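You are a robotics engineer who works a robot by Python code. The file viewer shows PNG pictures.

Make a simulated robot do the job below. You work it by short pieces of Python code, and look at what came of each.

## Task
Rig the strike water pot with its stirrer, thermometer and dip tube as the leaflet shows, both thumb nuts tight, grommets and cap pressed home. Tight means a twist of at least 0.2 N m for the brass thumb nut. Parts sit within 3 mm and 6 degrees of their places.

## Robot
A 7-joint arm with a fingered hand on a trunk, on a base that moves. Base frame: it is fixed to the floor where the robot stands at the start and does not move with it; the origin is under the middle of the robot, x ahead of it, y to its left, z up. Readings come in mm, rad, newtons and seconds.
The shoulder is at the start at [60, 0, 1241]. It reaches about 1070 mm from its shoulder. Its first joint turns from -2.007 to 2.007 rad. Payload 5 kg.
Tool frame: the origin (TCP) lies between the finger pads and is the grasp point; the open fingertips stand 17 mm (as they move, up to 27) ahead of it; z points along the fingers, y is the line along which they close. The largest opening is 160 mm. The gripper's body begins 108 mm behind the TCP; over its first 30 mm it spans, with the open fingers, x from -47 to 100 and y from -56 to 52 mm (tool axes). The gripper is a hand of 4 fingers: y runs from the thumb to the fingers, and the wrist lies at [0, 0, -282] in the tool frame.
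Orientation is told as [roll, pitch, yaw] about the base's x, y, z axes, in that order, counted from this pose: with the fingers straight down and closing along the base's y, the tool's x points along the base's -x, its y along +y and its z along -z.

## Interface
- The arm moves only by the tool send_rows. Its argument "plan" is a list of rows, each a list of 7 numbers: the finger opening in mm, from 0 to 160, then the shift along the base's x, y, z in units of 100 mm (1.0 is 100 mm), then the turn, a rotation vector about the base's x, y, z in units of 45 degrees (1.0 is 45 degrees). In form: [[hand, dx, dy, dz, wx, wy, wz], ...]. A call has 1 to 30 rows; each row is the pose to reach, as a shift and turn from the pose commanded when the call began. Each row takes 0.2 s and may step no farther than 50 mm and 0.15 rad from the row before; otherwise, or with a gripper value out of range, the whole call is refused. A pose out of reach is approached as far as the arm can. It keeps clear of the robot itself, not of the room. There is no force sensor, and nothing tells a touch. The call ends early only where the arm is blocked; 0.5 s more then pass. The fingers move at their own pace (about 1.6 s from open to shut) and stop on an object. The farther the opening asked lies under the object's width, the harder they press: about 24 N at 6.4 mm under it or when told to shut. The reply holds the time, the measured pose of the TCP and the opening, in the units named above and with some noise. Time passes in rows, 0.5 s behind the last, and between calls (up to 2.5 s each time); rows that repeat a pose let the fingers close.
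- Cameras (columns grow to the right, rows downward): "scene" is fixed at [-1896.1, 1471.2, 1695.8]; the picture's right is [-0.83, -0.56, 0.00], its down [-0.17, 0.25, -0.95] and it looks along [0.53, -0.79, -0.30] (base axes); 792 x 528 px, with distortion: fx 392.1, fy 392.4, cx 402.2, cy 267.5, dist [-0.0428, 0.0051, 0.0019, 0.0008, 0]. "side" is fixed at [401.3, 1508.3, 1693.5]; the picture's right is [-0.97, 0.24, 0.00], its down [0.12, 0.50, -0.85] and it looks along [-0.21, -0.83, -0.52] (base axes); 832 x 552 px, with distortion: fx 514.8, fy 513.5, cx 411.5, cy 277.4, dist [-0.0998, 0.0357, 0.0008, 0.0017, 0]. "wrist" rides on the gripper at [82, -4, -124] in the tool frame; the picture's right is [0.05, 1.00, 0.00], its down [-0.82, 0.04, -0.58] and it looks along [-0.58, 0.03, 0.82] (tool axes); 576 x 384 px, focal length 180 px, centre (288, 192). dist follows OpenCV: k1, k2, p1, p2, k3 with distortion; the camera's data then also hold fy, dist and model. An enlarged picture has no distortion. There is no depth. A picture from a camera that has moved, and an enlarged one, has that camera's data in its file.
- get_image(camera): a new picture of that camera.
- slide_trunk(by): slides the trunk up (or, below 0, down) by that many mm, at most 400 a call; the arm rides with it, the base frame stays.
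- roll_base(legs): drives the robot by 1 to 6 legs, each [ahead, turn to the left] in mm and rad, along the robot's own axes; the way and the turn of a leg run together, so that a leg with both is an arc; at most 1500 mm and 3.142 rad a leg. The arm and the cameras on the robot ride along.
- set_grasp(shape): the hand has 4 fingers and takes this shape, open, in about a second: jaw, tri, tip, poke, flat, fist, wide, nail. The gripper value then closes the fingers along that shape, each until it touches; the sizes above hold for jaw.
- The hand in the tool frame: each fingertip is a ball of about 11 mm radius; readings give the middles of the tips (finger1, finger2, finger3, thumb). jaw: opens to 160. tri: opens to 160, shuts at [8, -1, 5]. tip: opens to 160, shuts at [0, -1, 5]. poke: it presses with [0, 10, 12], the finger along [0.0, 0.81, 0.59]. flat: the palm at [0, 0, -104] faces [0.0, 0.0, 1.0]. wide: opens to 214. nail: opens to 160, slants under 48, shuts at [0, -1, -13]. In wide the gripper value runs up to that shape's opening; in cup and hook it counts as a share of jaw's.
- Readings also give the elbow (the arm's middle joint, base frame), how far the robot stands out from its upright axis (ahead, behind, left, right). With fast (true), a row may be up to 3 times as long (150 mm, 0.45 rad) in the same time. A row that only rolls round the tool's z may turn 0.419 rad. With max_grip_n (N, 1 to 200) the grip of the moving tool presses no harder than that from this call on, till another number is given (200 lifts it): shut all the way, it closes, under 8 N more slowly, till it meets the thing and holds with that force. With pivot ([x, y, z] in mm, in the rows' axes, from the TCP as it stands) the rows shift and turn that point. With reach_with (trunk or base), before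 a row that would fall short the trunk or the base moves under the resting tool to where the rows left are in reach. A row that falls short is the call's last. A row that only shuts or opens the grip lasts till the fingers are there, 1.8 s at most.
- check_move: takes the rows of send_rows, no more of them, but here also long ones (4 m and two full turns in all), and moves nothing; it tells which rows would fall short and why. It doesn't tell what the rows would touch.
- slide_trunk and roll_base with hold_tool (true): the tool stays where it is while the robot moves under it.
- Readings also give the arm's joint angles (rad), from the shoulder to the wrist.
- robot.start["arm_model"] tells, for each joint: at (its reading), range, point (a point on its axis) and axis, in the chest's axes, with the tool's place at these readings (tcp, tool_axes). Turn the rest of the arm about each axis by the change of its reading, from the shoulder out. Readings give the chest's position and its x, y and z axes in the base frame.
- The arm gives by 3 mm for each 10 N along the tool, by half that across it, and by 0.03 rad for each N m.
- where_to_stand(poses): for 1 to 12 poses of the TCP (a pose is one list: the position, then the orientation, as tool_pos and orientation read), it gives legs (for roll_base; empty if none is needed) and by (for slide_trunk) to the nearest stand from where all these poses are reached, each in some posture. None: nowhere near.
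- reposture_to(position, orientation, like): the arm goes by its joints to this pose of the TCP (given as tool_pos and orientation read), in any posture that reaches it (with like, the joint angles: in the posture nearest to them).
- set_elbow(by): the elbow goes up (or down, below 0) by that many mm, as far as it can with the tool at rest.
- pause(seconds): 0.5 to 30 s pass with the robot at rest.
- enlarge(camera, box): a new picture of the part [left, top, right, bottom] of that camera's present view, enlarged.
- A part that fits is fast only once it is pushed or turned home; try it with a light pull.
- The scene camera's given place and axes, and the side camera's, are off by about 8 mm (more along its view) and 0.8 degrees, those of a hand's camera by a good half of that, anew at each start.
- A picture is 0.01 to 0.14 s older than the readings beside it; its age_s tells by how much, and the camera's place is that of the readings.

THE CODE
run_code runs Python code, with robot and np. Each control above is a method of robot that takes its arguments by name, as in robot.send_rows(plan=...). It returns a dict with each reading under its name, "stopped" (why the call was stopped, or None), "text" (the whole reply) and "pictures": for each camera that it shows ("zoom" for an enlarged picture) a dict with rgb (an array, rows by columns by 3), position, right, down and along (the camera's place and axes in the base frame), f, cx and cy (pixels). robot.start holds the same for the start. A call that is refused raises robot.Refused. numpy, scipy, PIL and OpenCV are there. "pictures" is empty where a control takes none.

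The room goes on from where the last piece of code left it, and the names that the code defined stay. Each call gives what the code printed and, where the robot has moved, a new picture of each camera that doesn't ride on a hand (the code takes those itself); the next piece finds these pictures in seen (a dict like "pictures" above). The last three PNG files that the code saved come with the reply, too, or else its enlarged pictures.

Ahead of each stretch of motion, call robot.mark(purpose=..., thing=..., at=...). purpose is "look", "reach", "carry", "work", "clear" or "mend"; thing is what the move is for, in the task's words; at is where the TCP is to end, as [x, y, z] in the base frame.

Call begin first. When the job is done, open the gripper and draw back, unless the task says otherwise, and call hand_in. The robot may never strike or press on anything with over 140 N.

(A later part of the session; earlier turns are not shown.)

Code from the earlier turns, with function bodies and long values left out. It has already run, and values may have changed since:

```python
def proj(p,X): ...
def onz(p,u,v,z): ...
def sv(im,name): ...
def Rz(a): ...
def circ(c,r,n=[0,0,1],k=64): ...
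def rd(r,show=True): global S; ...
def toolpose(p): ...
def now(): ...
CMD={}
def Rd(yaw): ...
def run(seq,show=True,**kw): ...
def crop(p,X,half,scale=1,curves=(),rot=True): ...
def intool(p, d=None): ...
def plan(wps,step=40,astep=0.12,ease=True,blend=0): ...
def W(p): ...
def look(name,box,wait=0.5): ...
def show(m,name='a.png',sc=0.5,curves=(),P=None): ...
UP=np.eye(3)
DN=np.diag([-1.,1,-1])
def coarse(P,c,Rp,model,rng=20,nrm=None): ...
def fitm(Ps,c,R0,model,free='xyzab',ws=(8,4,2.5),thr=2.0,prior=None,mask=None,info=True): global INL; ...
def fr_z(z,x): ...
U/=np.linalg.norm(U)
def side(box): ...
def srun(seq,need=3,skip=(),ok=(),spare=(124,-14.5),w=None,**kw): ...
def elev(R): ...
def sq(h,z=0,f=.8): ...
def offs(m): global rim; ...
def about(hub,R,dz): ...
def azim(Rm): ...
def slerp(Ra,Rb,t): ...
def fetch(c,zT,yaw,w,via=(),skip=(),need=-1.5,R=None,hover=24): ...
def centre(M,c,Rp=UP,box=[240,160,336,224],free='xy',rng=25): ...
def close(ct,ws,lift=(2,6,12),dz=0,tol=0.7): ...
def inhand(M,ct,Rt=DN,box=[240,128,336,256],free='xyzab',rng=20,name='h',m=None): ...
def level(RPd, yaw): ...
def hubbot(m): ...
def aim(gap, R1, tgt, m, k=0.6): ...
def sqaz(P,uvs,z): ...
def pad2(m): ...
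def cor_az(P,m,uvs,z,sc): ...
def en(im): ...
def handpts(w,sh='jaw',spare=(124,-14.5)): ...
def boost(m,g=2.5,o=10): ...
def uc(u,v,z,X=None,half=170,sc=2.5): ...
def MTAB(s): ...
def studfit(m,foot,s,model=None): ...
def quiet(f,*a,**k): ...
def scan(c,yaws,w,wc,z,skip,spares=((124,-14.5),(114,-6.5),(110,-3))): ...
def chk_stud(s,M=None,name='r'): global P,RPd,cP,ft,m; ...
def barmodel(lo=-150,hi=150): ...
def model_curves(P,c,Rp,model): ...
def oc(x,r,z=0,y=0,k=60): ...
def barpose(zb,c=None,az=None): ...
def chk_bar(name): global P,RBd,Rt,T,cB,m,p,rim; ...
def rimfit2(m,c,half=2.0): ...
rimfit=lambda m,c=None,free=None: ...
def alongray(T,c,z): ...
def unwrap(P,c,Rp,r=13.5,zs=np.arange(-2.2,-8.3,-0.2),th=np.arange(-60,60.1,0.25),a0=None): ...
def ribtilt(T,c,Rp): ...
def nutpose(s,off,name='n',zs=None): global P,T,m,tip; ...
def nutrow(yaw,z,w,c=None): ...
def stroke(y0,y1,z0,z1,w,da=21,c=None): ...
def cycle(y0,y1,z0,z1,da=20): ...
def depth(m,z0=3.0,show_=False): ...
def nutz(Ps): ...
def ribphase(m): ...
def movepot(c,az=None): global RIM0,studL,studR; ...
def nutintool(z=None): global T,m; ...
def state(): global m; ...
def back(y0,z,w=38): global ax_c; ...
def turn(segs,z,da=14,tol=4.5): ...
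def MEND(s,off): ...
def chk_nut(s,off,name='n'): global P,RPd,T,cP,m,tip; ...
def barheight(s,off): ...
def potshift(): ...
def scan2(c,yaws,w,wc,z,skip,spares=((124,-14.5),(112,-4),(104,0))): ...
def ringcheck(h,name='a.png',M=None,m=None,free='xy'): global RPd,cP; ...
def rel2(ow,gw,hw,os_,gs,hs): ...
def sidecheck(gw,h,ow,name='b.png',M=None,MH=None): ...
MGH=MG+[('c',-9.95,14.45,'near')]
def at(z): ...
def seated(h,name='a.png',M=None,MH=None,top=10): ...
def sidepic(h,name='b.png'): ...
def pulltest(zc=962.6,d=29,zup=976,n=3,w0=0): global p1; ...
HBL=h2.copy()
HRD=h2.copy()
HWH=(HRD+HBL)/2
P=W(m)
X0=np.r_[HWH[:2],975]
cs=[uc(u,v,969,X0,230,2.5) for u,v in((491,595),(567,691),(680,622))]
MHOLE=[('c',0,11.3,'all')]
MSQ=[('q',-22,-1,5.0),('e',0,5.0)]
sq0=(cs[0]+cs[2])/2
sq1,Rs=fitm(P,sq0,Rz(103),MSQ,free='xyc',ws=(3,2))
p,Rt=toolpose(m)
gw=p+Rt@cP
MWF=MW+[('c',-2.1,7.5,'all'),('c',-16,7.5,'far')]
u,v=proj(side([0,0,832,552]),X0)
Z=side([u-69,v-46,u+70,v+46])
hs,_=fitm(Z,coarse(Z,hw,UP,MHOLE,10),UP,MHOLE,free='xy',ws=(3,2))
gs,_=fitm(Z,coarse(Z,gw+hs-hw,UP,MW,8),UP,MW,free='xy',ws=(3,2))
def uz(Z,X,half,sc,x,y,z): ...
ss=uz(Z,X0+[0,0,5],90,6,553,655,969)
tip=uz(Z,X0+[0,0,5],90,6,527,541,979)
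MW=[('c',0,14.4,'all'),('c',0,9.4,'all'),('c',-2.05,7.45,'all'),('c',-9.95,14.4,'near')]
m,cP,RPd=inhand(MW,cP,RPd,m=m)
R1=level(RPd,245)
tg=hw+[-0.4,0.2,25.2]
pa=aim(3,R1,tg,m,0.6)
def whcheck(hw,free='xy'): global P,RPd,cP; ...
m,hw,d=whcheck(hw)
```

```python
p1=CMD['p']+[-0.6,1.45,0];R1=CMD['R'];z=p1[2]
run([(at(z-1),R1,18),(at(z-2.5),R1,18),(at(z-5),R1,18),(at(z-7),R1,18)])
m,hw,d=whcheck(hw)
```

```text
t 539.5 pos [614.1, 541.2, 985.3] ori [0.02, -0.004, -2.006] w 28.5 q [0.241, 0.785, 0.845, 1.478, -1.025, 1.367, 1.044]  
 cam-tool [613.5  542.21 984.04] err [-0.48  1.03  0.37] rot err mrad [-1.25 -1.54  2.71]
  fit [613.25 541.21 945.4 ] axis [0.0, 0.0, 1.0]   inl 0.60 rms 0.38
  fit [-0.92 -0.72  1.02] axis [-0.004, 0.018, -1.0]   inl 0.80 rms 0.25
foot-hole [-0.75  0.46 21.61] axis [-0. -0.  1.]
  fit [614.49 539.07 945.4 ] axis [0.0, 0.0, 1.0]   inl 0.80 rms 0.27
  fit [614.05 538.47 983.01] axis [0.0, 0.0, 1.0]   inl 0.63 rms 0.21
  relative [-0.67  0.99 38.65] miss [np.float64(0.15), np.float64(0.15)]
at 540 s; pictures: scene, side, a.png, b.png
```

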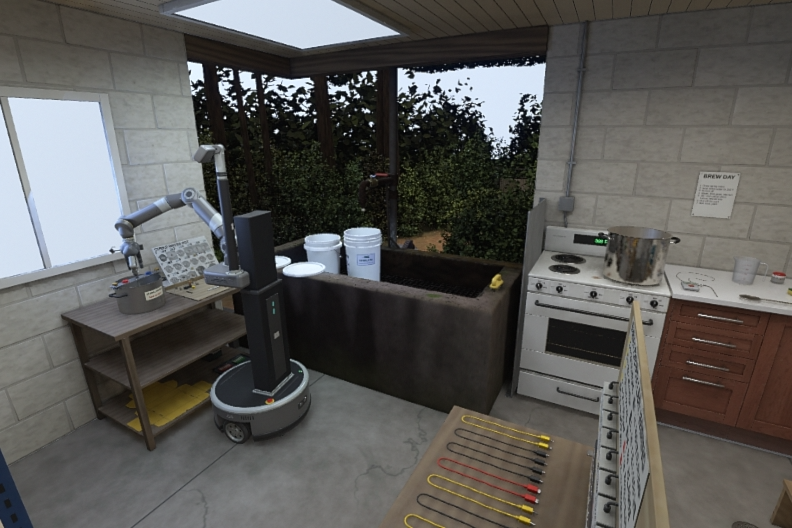

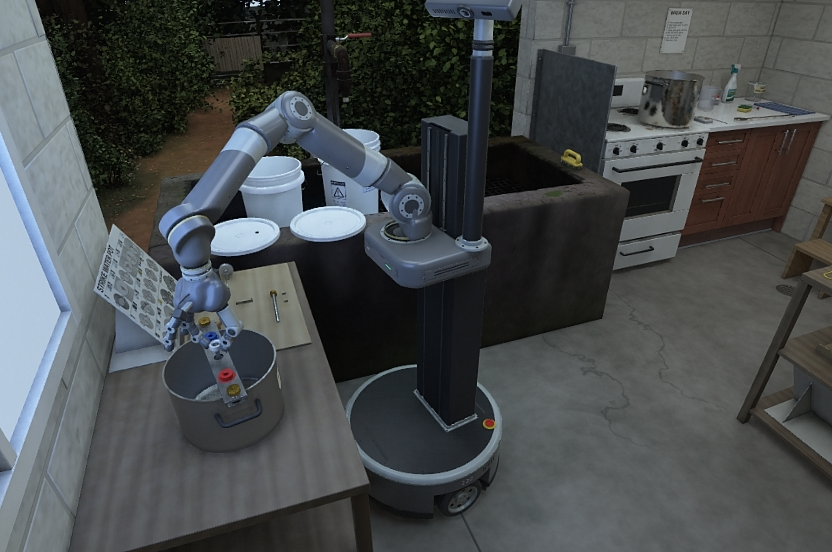

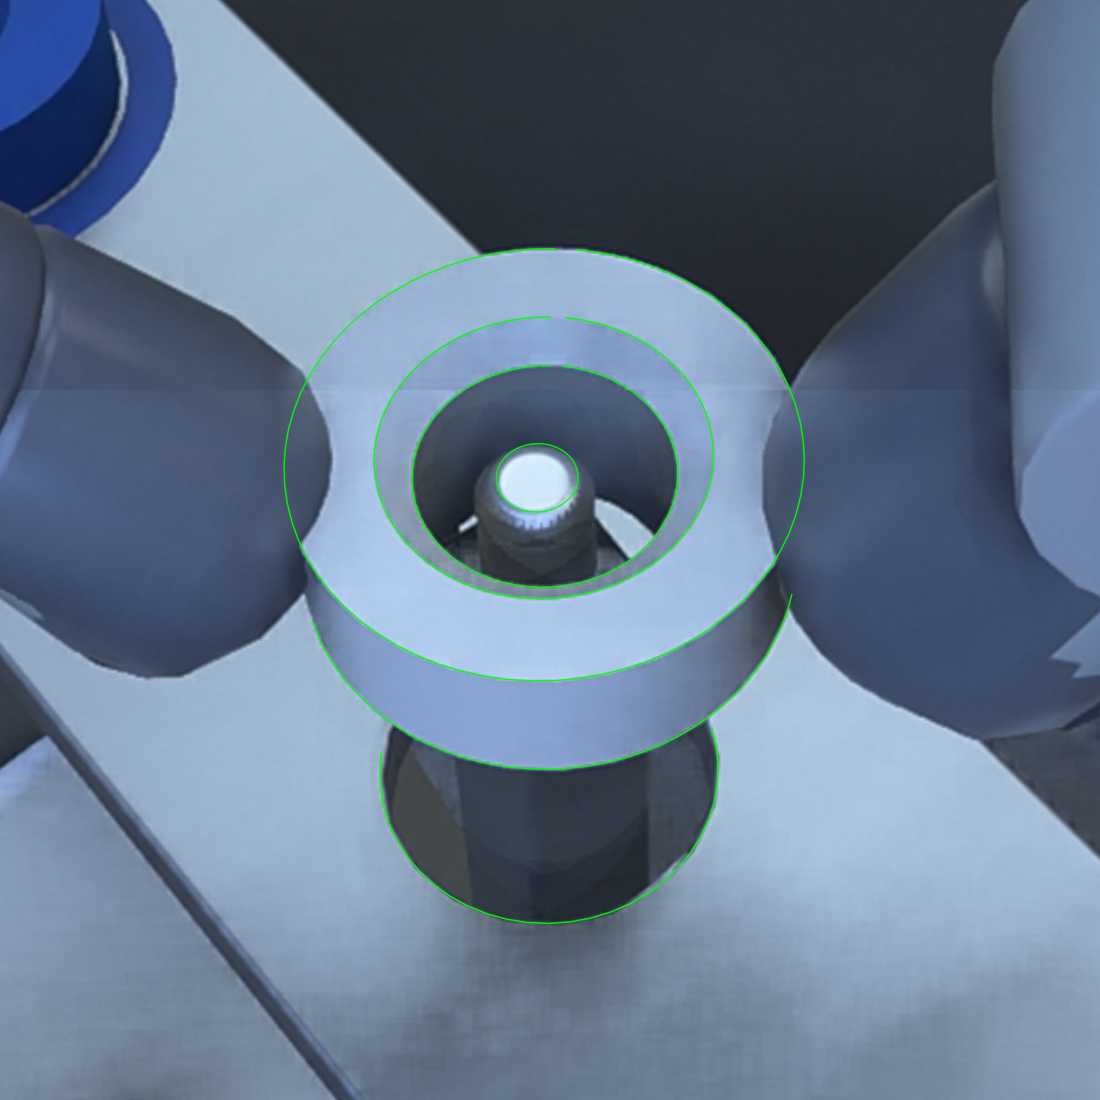

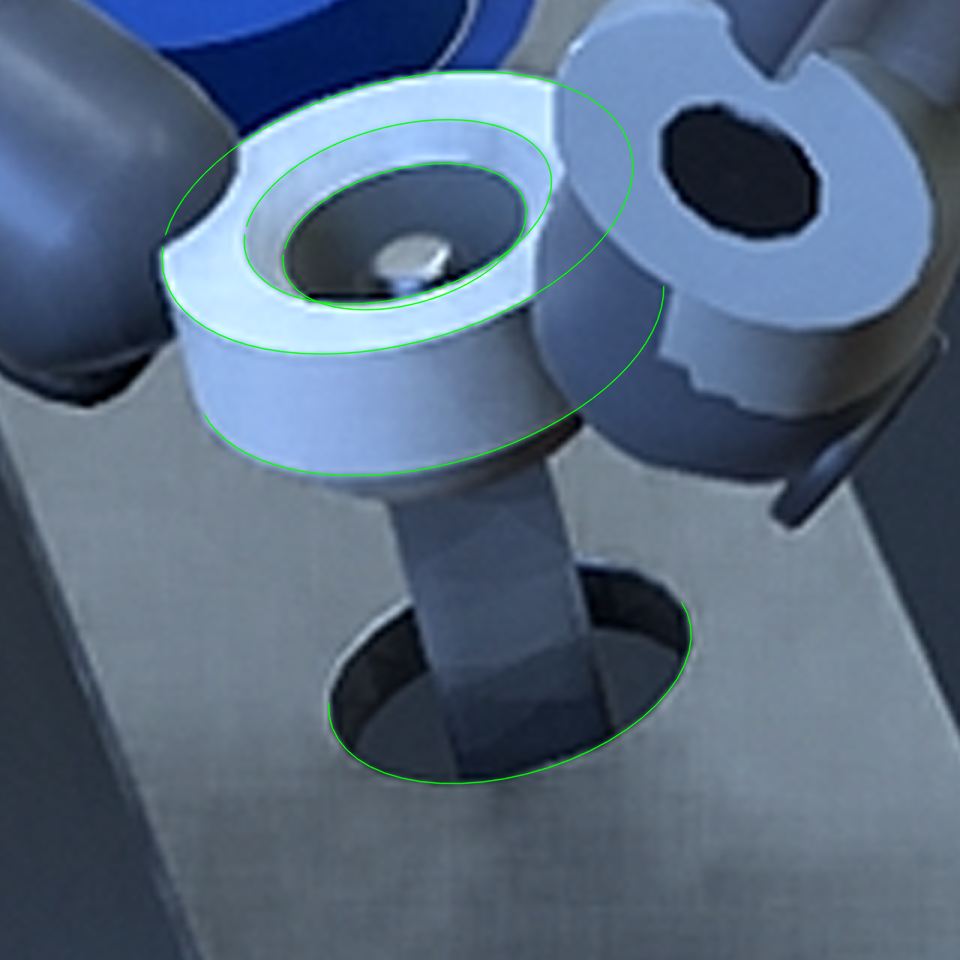

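```python
p1=CMD['p']+[0.5,-0.7,0];z=p1[2]
run([(at(z-4),R1,18),(at(z-10),R1,18),(at(z-16),R1,18),(at(z-20),R1,18),(at(z-22.3),R1,18),(at(z-22.3),R1,40)]);print(S['fingertips'])
def whseat(name='a.png'):
    global P
    m=look('h',[192,64,384,320],0);P=W(m);RB=fr_z([0,0,1],-U)
    c,R_=fitm(P,coarse(P,hw+[0,0,10.5],UP,MW,15),UP,MW,free='xyzab',ws=(4,2),prior=[1,1,1,1,1,1])
    cr,_=fitm(P,coarse(P,HRD+[0,0,10],UP,MGH,15),UP,MGH,free='xyz',ws=(4,2));print('white-red top',c-cr)
    sv(crop(P,c-[0,0,4],220,2.5,model_curves(P,c,R_,MW)),name)
    u,v=proj(side([0,0,832,552]),hw);Z=side([u-69,v-46,u+70,v+46]);sv(crop(boost(Z,1.3),hw+[0,0,10],70,6,rot=False),'b.png')
    gs,_=fitm(Z,coarse(Z,hw+[1,-2,10.5],UP,MW,8),UP,MW,free='xy',ws=(3,2));print('side white top at z=955.9:',gs, 'in tool',(c-toolpose(m)[0])@toolpose(m)[1]);return m,c
m,c=whseat()
```

```text
t 541.9 pos [613.2, 540.5, 961.5] ori [0.016, -0.003, -2.006] w 40.8 q [0.237, 0.81, 0.829, 1.499, -1.025, 1.318, 1.072]  
 cam-tool [613.4  540.37 962.02] err [-1.08 -0.12  0.65] rot err mrad [-1.25  1.32  0.83]
[[29.7, 123.7, -14.0], [0.7, 29.9, 5.9], [-30.3, 122.1, -12.4], [-0.5, -31.2, 3.7]]
  fit [613.33 540.13 954.94] axis [-0.001, 0.004, 1.0]   inl 0.65 rms 0.25
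  fit [591.46 614.7  954.74] axis [0.0, 0.0, 1.0]   inl 0.51 rms 0.40
white-red top [ 21.88 -74.57   0.2 ]
  fit [614.42 539.83 955.9 ] axis [0.0, 0.0, 1.0]   inl 0.69 rms 0.20
side white top at z=955.9: [614.42 539.83 955.9 ] in tool [-0.2  -0.1   7.09]
at 545 s; pictures: scene, side, a.png, b.png
```

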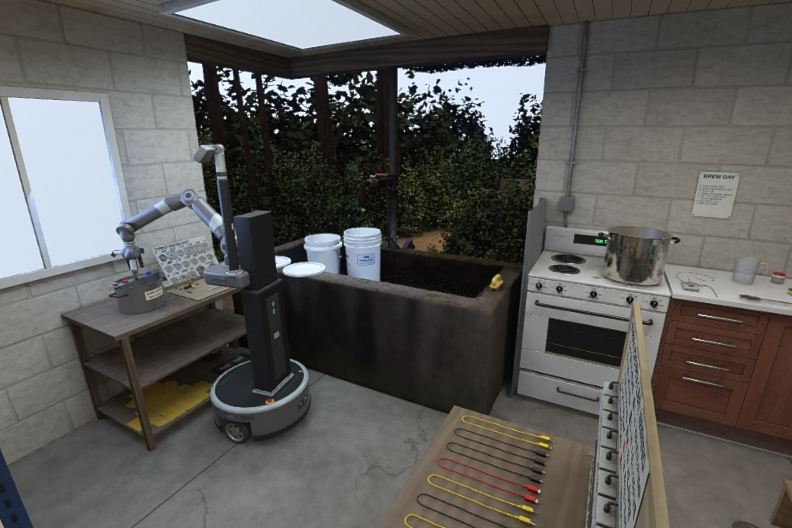

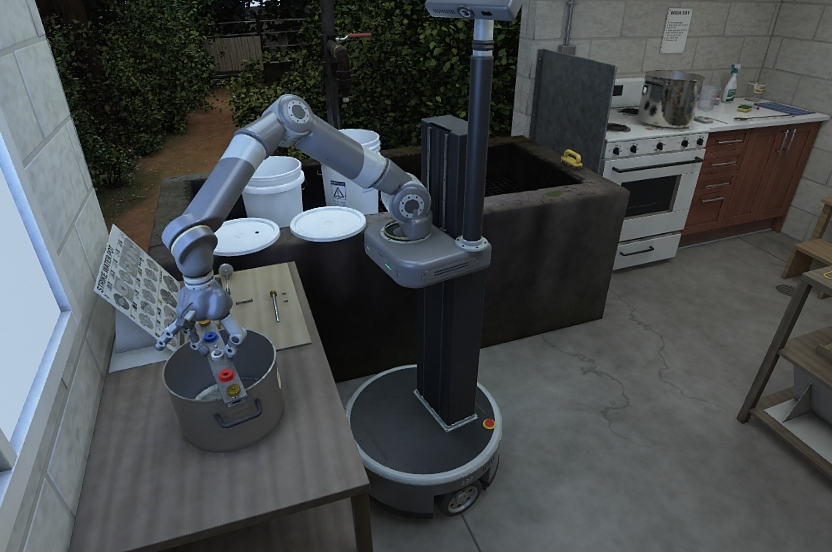

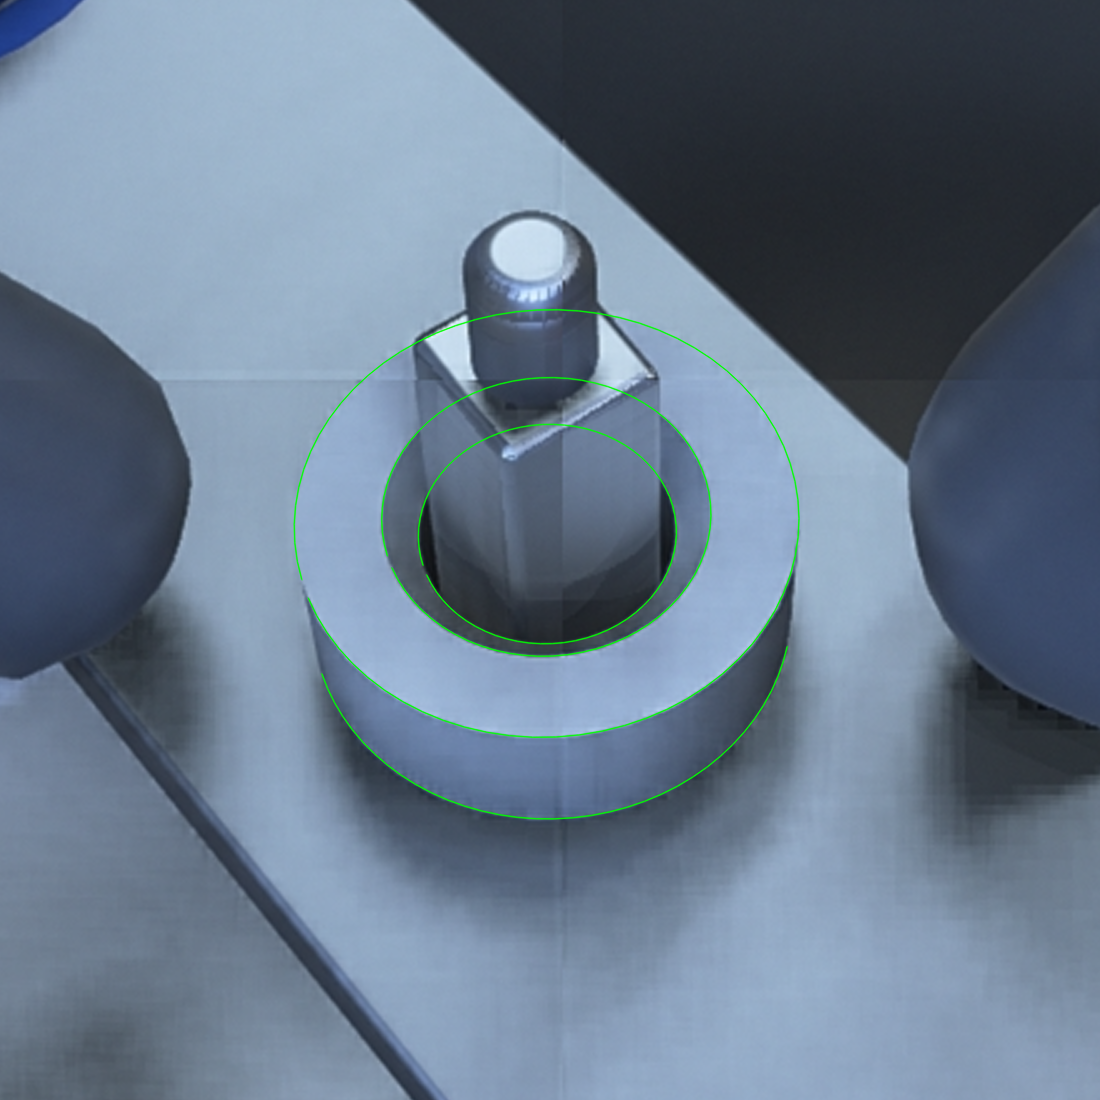

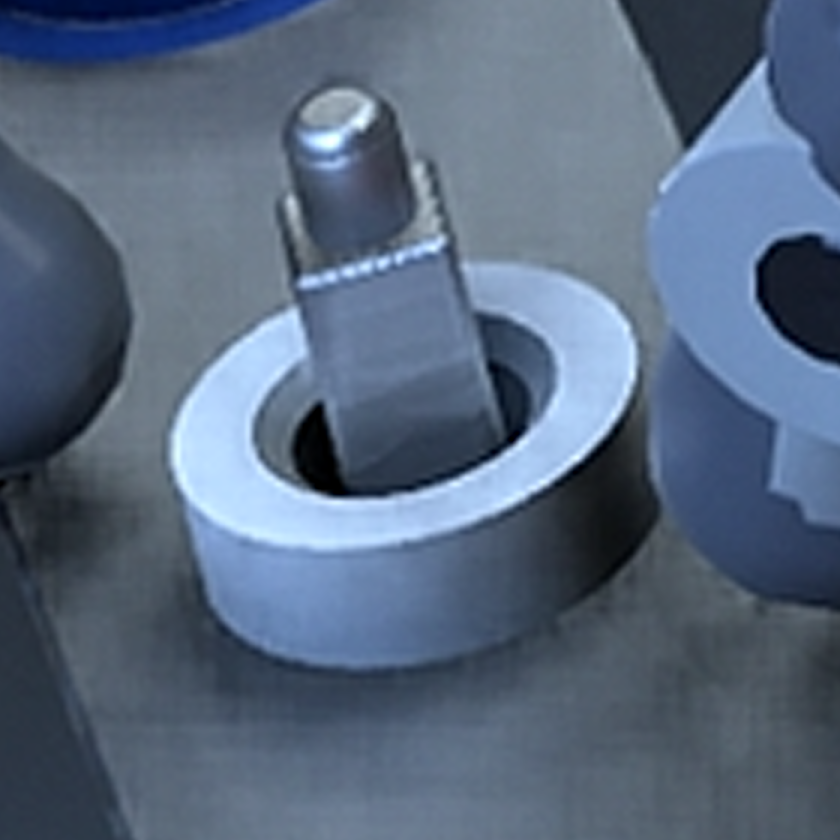

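```python
robot.mark(purpose='work',thing='white grommet',at=[613,540,968])
R1=Rd(245);p1=CMD['p']+R1@np.array([0,0.9,0])
run([(at(968),R1,40),(at(974),R1,40),(at(977),R1,30),(at(977),R1,16),(at(973),R1,16),(at(969),R1,16),(at(965.5),R1,16),(at(962.5),R1,16)],max_grip_n=20);print(S['fingertips'])
m,c=whseat()
```

```text
t 547.8 pos [615.2, 539.4, 966.8] ori [0.001, -0.001, -2.006] w 16.4 q [0.253, 0.817, 0.848, 1.487, -1.025, 1.337, 1.052]  
 cam-tool [613.77 539.84 966.91] err [-1.52 -0.27  4.41] rot err mrad [-0.96 -2.   -0.49]
[[29.7, 125.4, -14.5], [0.1, 17.7, 5.2], [-30.3, 125.2, -15.1], [0.0, -21.3, 4.4]]
  fit [612.97 540.61 955.35] axis [0.001, 0.003, 1.0]   inl 0.56 rms 0.21
  fit [591.11 614.86 955.11] axis [0.0, 0.0, 1.0]   inl 0.51 rms 0.40
white-red top [ 21.86 -74.26   0.24]
  fit [614.38 539.9  955.9 ] axis [0.0, 0.0, 1.0]   inl 0.43 rms 0.27
side white top at z=955.9: [614.38 539.9  955.9 ] in tool [ 0.36 -1.08 11.55]
at 548 s; pictures: scene, side, a.png, b.png
```

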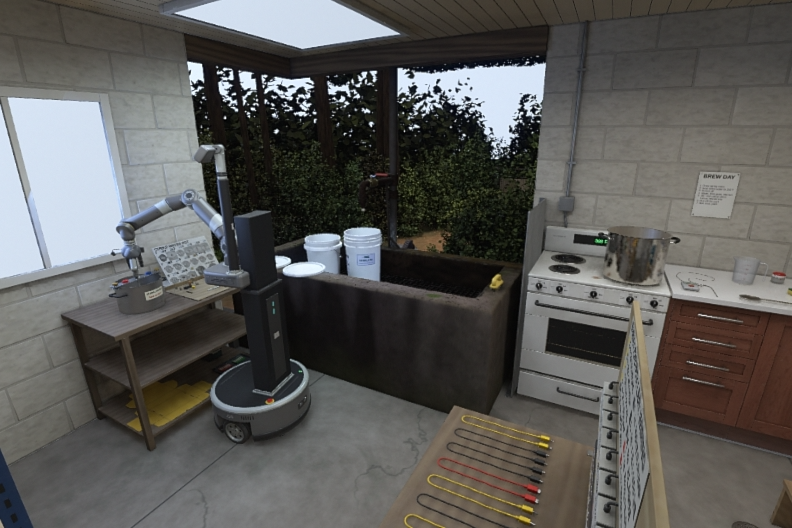

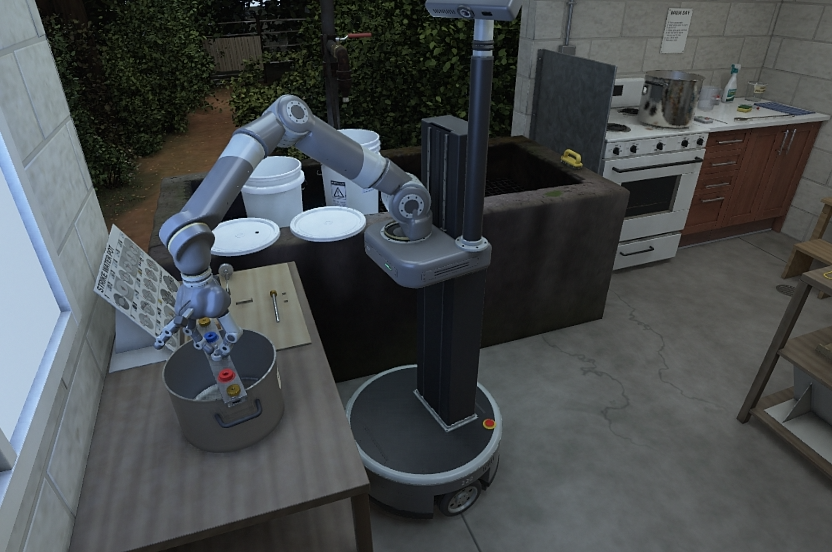

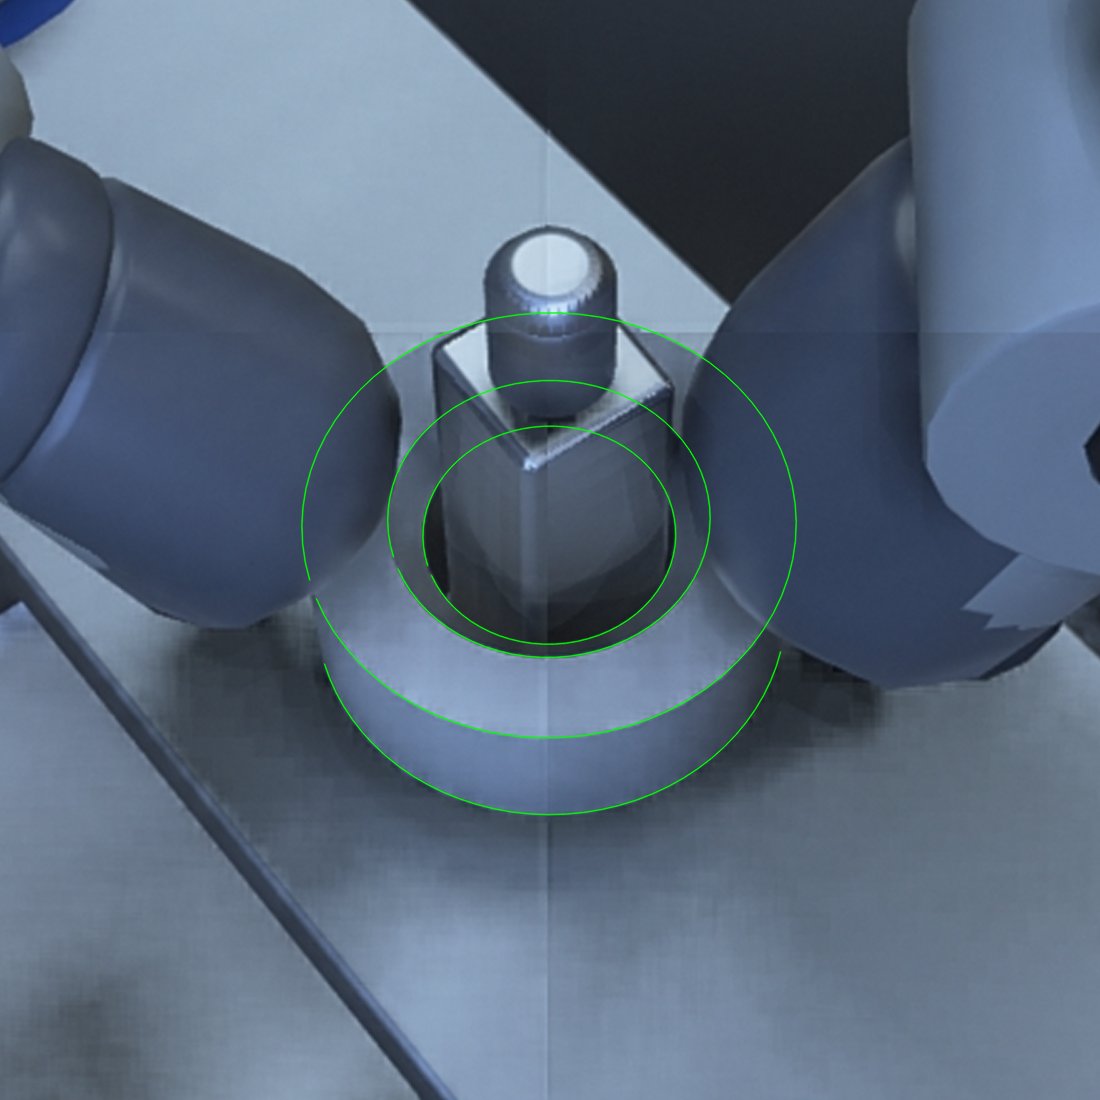

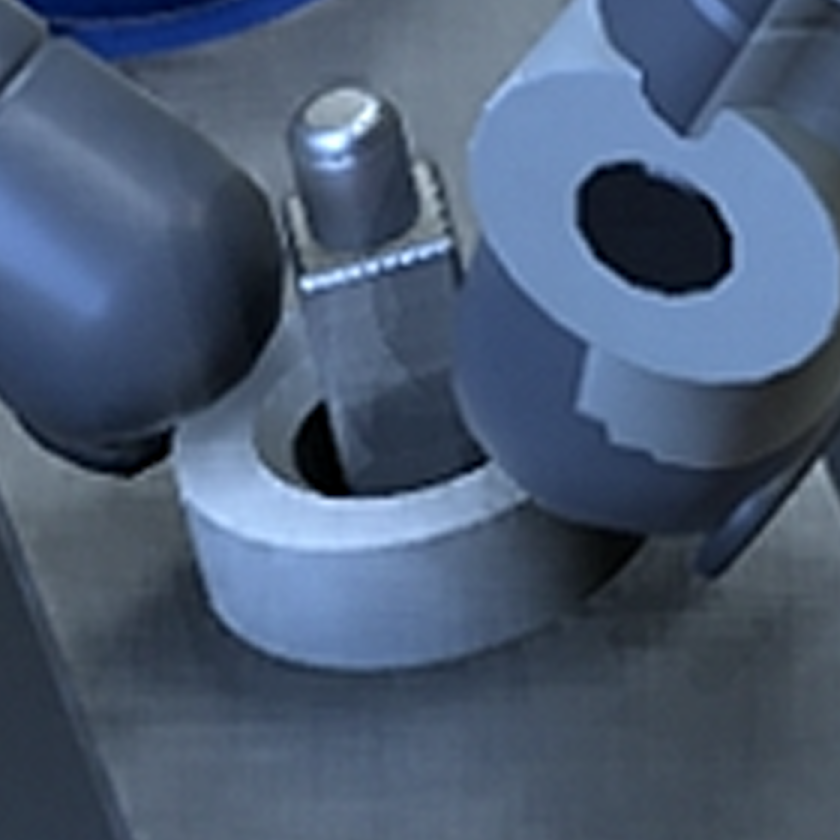

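```python
run([(at(960.5),R1,16),(at(959),R1,16)]);m,c=whseat('c.png')
zc=962.0
run([(at(965),R1,16),(at(970),R1,18),(at(970),R1,37),(at(966),R1,37),(at(zc+0.5),R1,36),(at(zc),R1,33),(at(zc),R1,20)],max_grip_n=3,show=False)
print('gripped',S['width'],S['fingertips'][1],S['fingertips'][3],now()[0]-CMD['p'])
run([(at(zc+1.5),R1,20),(at(zc+3),R1,20)]);print('pulled',S['width'],S['fingertips'][1],S['fingertips'][3])
m,c=whseat()
```

```text
t 548.7 pos [614.0, 539.8, 965.9] ori [0.003, 0.001, -2.006] w 18.3 q [0.251, 0.819, 0.845, 1.489, -1.026, 1.332, 1.056]  
 cam-tool [613.22 539.37 965.03] err [-2.07 -0.74  6.03] rot err mrad [ 1.31 -2.27  1.11]
  fit [612.26 539.96 954.87] axis [0.002, 0.003, 1.0]   inl 0.55 rms 0.21
  fit [590.34 614.2  954.97] axis [0.0, 0.0, 1.0]   inl 0.48 rms 0.40
white-red top [ 21.92 -74.23  -0.1 ]
  fit [614.35 539.95 955.9 ] axis [0.0, 0.0, 1.0]   inl 0.42 rms 0.29
side white top at z=955.9: [614.35 539.95 955.9 ] in tool [ 0.11 -1.14 10.16]
gripped 20.6 [0.4, 19.2, 6.3] [-1.3, -23.6, 3.8] [-1.47 -1.11  0.05]
t 553.5 pos [614.2, 537.6, 965.7] ori [0.0, -0.001, -2.006] w 18.2 q [0.25, 0.815, 0.84, 1.487, -1.018, 1.333, 1.047]  
 cam-tool [614.02 538.16 965.13] err [-1.27 -1.94  0.13] rot err mrad [-0.53 -0.26  0.39]
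pulled 18.2 [-0.5, 17.4, 6.0] [0.0, -20.5, 2.7]
  fit [611.58 540.29 956.07] axis [-0.07, 0.034, 0.997]   inl 0.51 rms 0.20
  fit [590.52 614.13 955.15] axis [0.0, 0.0, 1.0]   inl 0.49 rms 0.39
white-red top [ 21.06 -73.85   0.93]
  fit [613.73 539.15 955.9 ] axis [0.0, 0.0, 1.0]   inl 0.32 rms 0.40
side white top at z=955.9: [613.73 539.15 955.9 ] in tool [ 0.9  -3.12  9.06]
at 553 s; pictures: scene, side, c.png, a.png, b.png
```

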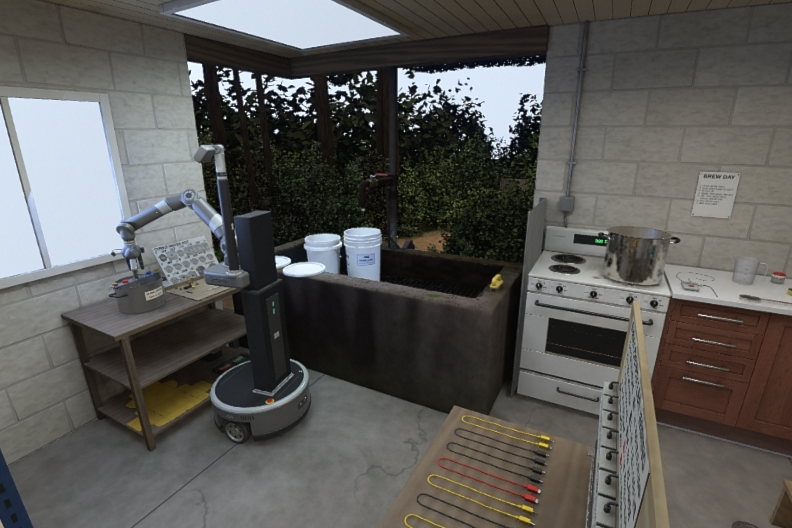

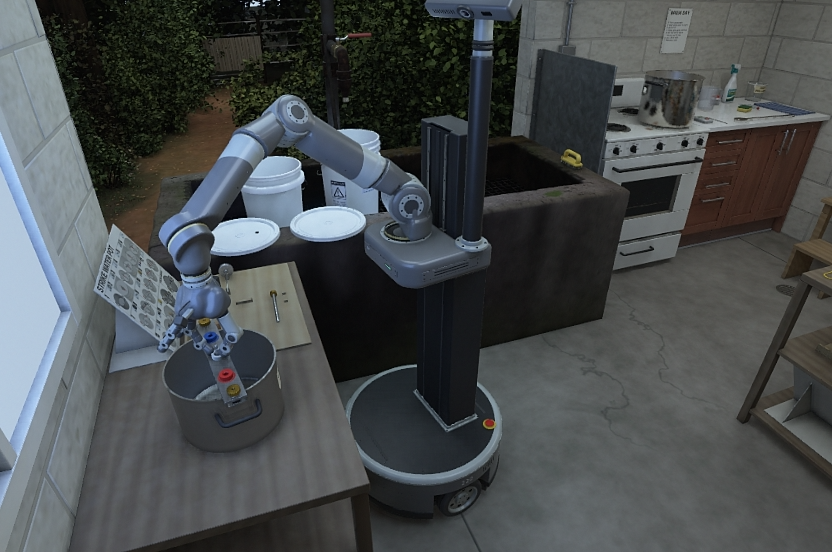

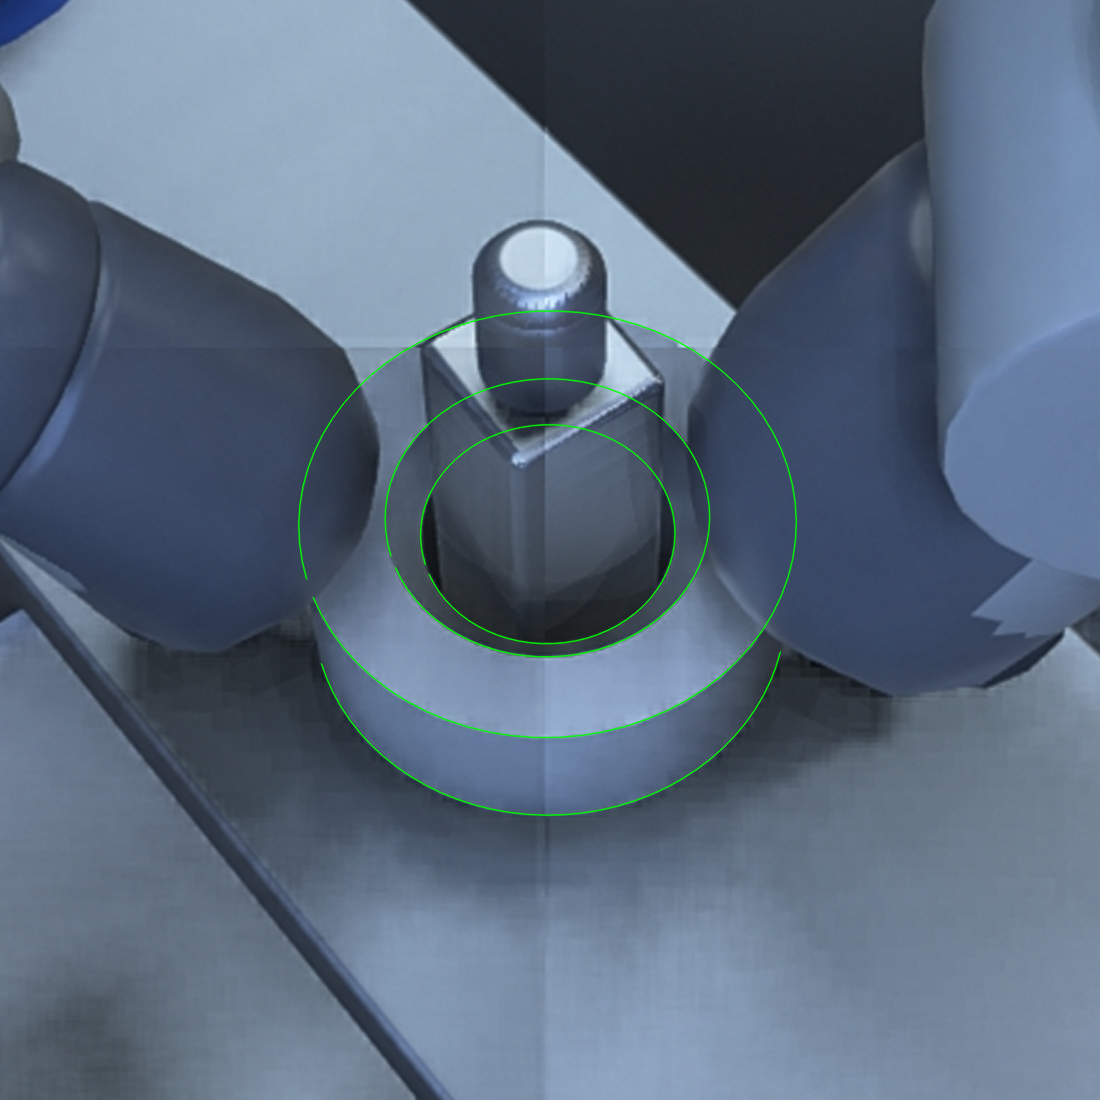

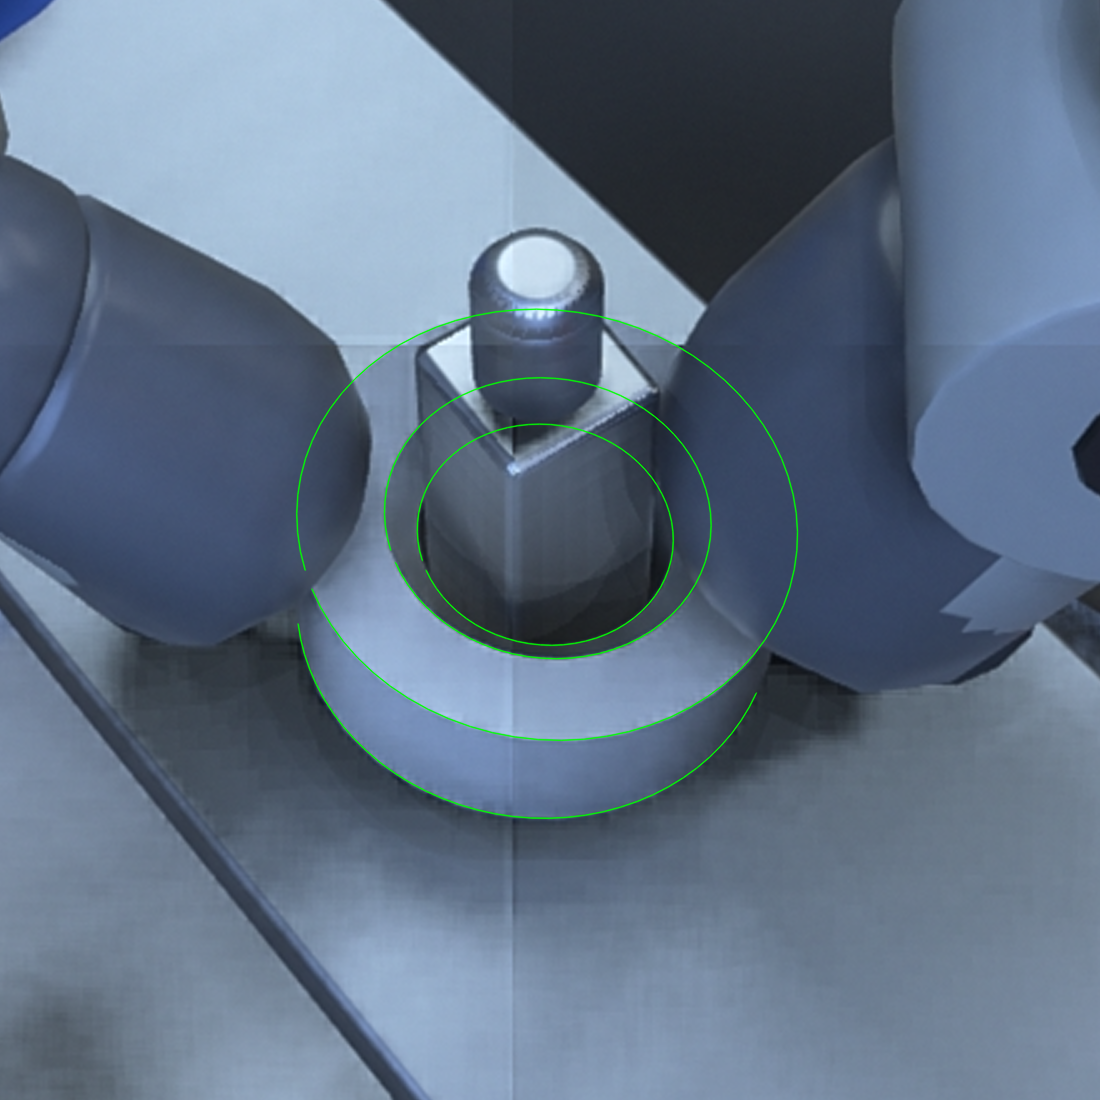

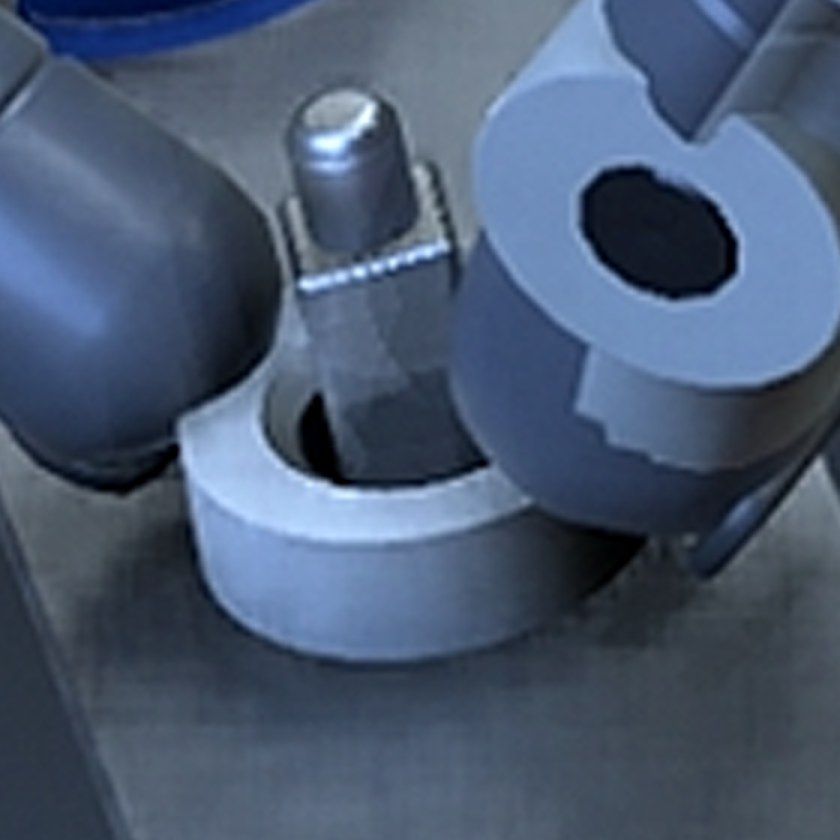

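```python
robot.mark(purpose='clear',thing='white grommet',at=[614,539,975])
run([(at(965),R1,40),(at(970),R1,40),(at(976),R1,40)],max_grip_n=12)
m=look('q7',[96,64,480,384],0);P=W(m)
u,v=proj(side([0,0,832,552]),hw);Z=side([u-69,v-46,u+70,v+46])
res={}
for nm,c0,M in(('w',hw+[0,0,10],MW),('r',HRD+[0,0,10],MGH),('b',HBL+[0,0,10],MGH)):
    a,_=fitm(P,coarse(P,c0,UP,M,18),UP,M,free='xy',ws=(4,2));b,_=fitm(Z,coarse(Z,c0+[1,-1,0],UP,M,8),UP,M,free='xy',ws=(3,2));res[nm]=(a,b)
for k in 'rb': rel2(P['position'],res['w'][0],res[k][0],Z['position'],res['w'][1],res[k][1])
print('side: white - mid',res['w'][1]-(res['r'][1]+res['b'][1])/2,' wrist:',res['w'][0]-(res['r'][0]+res['b'][0])/2)
show(m,'a.png',0.6,sum([model_curves(P,res[k][0],UP,MGH) for k in res],[]),P);sv(np.asarray(boost(Z,1.4)['rgb']),'b.png')
```

```text
t 555.2 pos [616.0, 540.4, 976.5] ori [0.0, -0.001, -2.006] w 40.2 q [0.248, 0.801, 0.841, 1.477, -1.011, 1.356, 1.031]  
 cam-tool [614.48 539.47 974.64] err [-0.81 -0.63 -1.36] rot err mrad [-0.19  0.66  1.4 ]
  fit [613.53 540.59 955.4 ] axis [0.0, 0.0, 1.0]   inl 0.42 rms 0.37
  fit [614.64 539.14 955.4 ] axis [0.0, 0.0, 1.0]   inl 0.69 rms 0.23
  fit [591.79 614.1  955.4 ] axis [0.0, 0.0, 1.0]   inl 0.26 rms 0.42
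  fit [592.63 613.38 955.4 ] axis [0.0, 0.0, 1.0]   inl 0.91 rms 0.21
  fit [636.08 466.77 955.4 ] axis [0.0, 0.0, 1.0]   inl 0.31 rms 0.38
  fit [637.53 464.13 955.4 ] axis [0.0, 0.0, 1.0]   inl 0.87 rms 0.19
  relative [ 21.83 -73.16   0.76] miss [np.float64(0.07), np.float64(0.07)]
  relative [-22.66  73.31  -1.17] miss [np.float64(0.16), np.float64(0.16)]
side: white - mid [-0.44  0.39  0.  ]  wrist: [-0.41  0.15  0.  ]
at 555 s; pictures: scene, side, a.png, b.png
```

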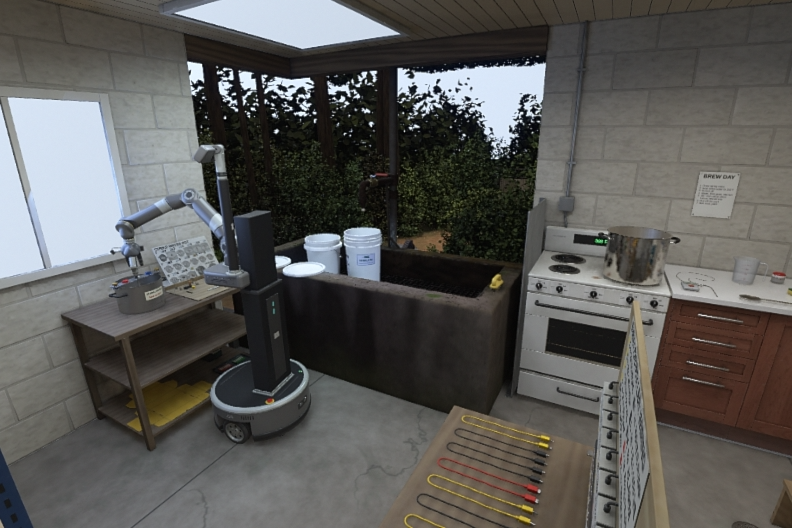

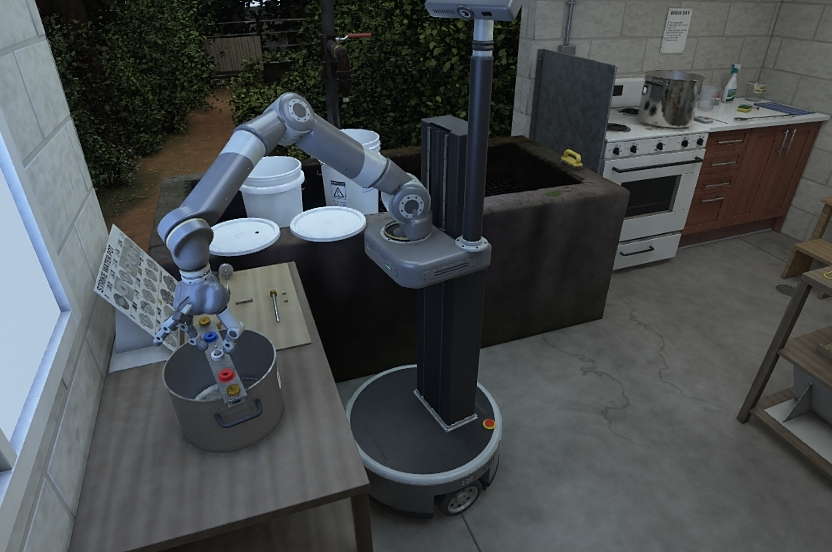

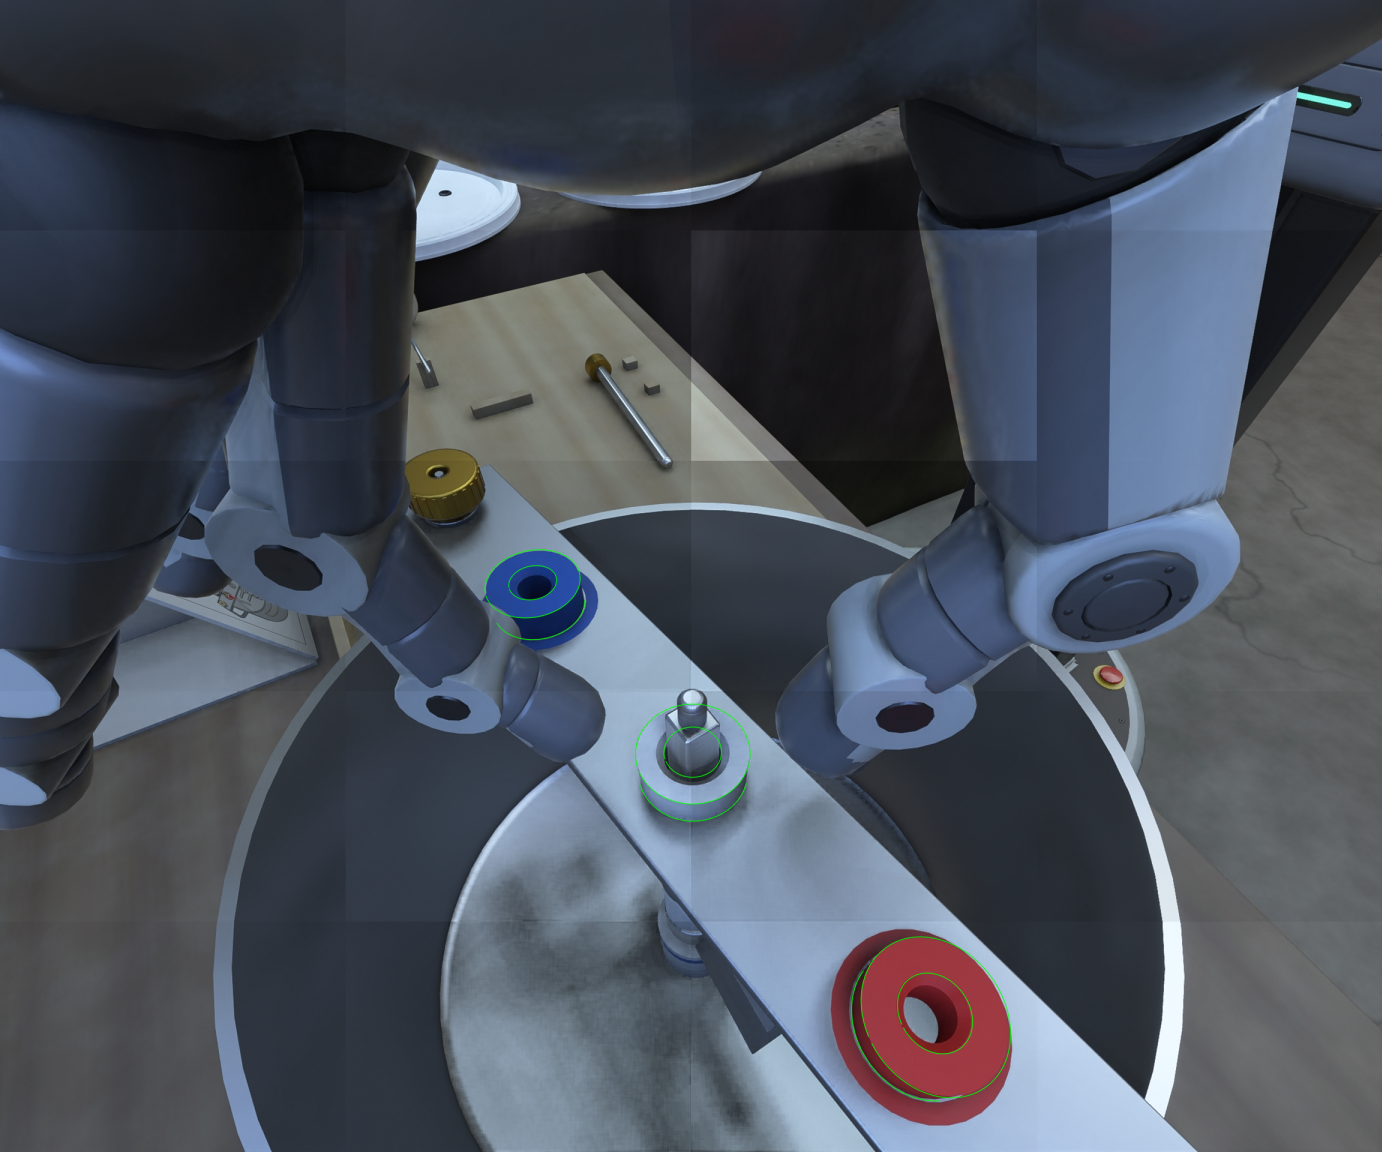

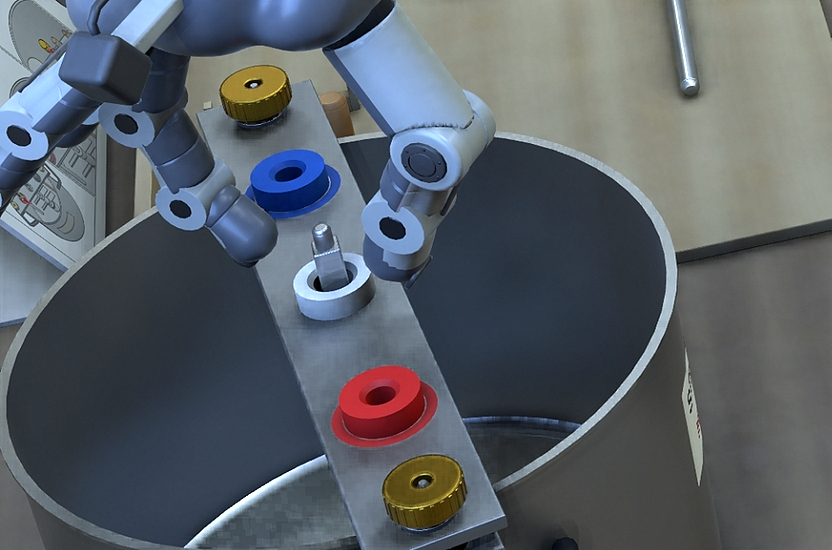

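```python
p,Rt=toolpose(m);ct=(res['w'][0]-p)@Rt;print(ct)
robot.mark(purpose='work',thing='white grommet',at=[613,540,962])
p1=CMD['p']+R1@np.array([ct[0],ct[1]+1.0,0])
run([(at(970),R1,37),(at(964),R1,36),(at(961.3),R1,35)],max_grip_n=8)
m,ct=centre(MW,res['w'][0],box=[240,128,336,256],free='xyz');T=intool(m)
sv(crop(T,ct,190,2.5,model_curves(T,ct,DN,MW)),'a.png')
```

```text
[ 0.62 -1.33 19.24]
t 556.3 pos [614.2, 539.0, 962.8] ori [0.0, -0.003, -2.006] w 37.0 q [0.241, 0.819, 0.829, 1.485, -1.012, 1.326, 1.049]  
 cam-tool [614.17 540.71 960.84] err [-1.09 -0.09 -0.46] rot err mrad [0.36 2.17 2.37]
  fit [-0.75 -1.19  6.67] axis [-0.0, -0.002, -1.0]   inl 0.65 rms 0.24
  tips [[30.4, 121.9, -12.7], [-0.2, 27.5, 6.0], [-30.1, 122.5, -11.3], [-0.2, -30.1, 3.9]]
at 557 s; pictures: scene, side, a.png
```

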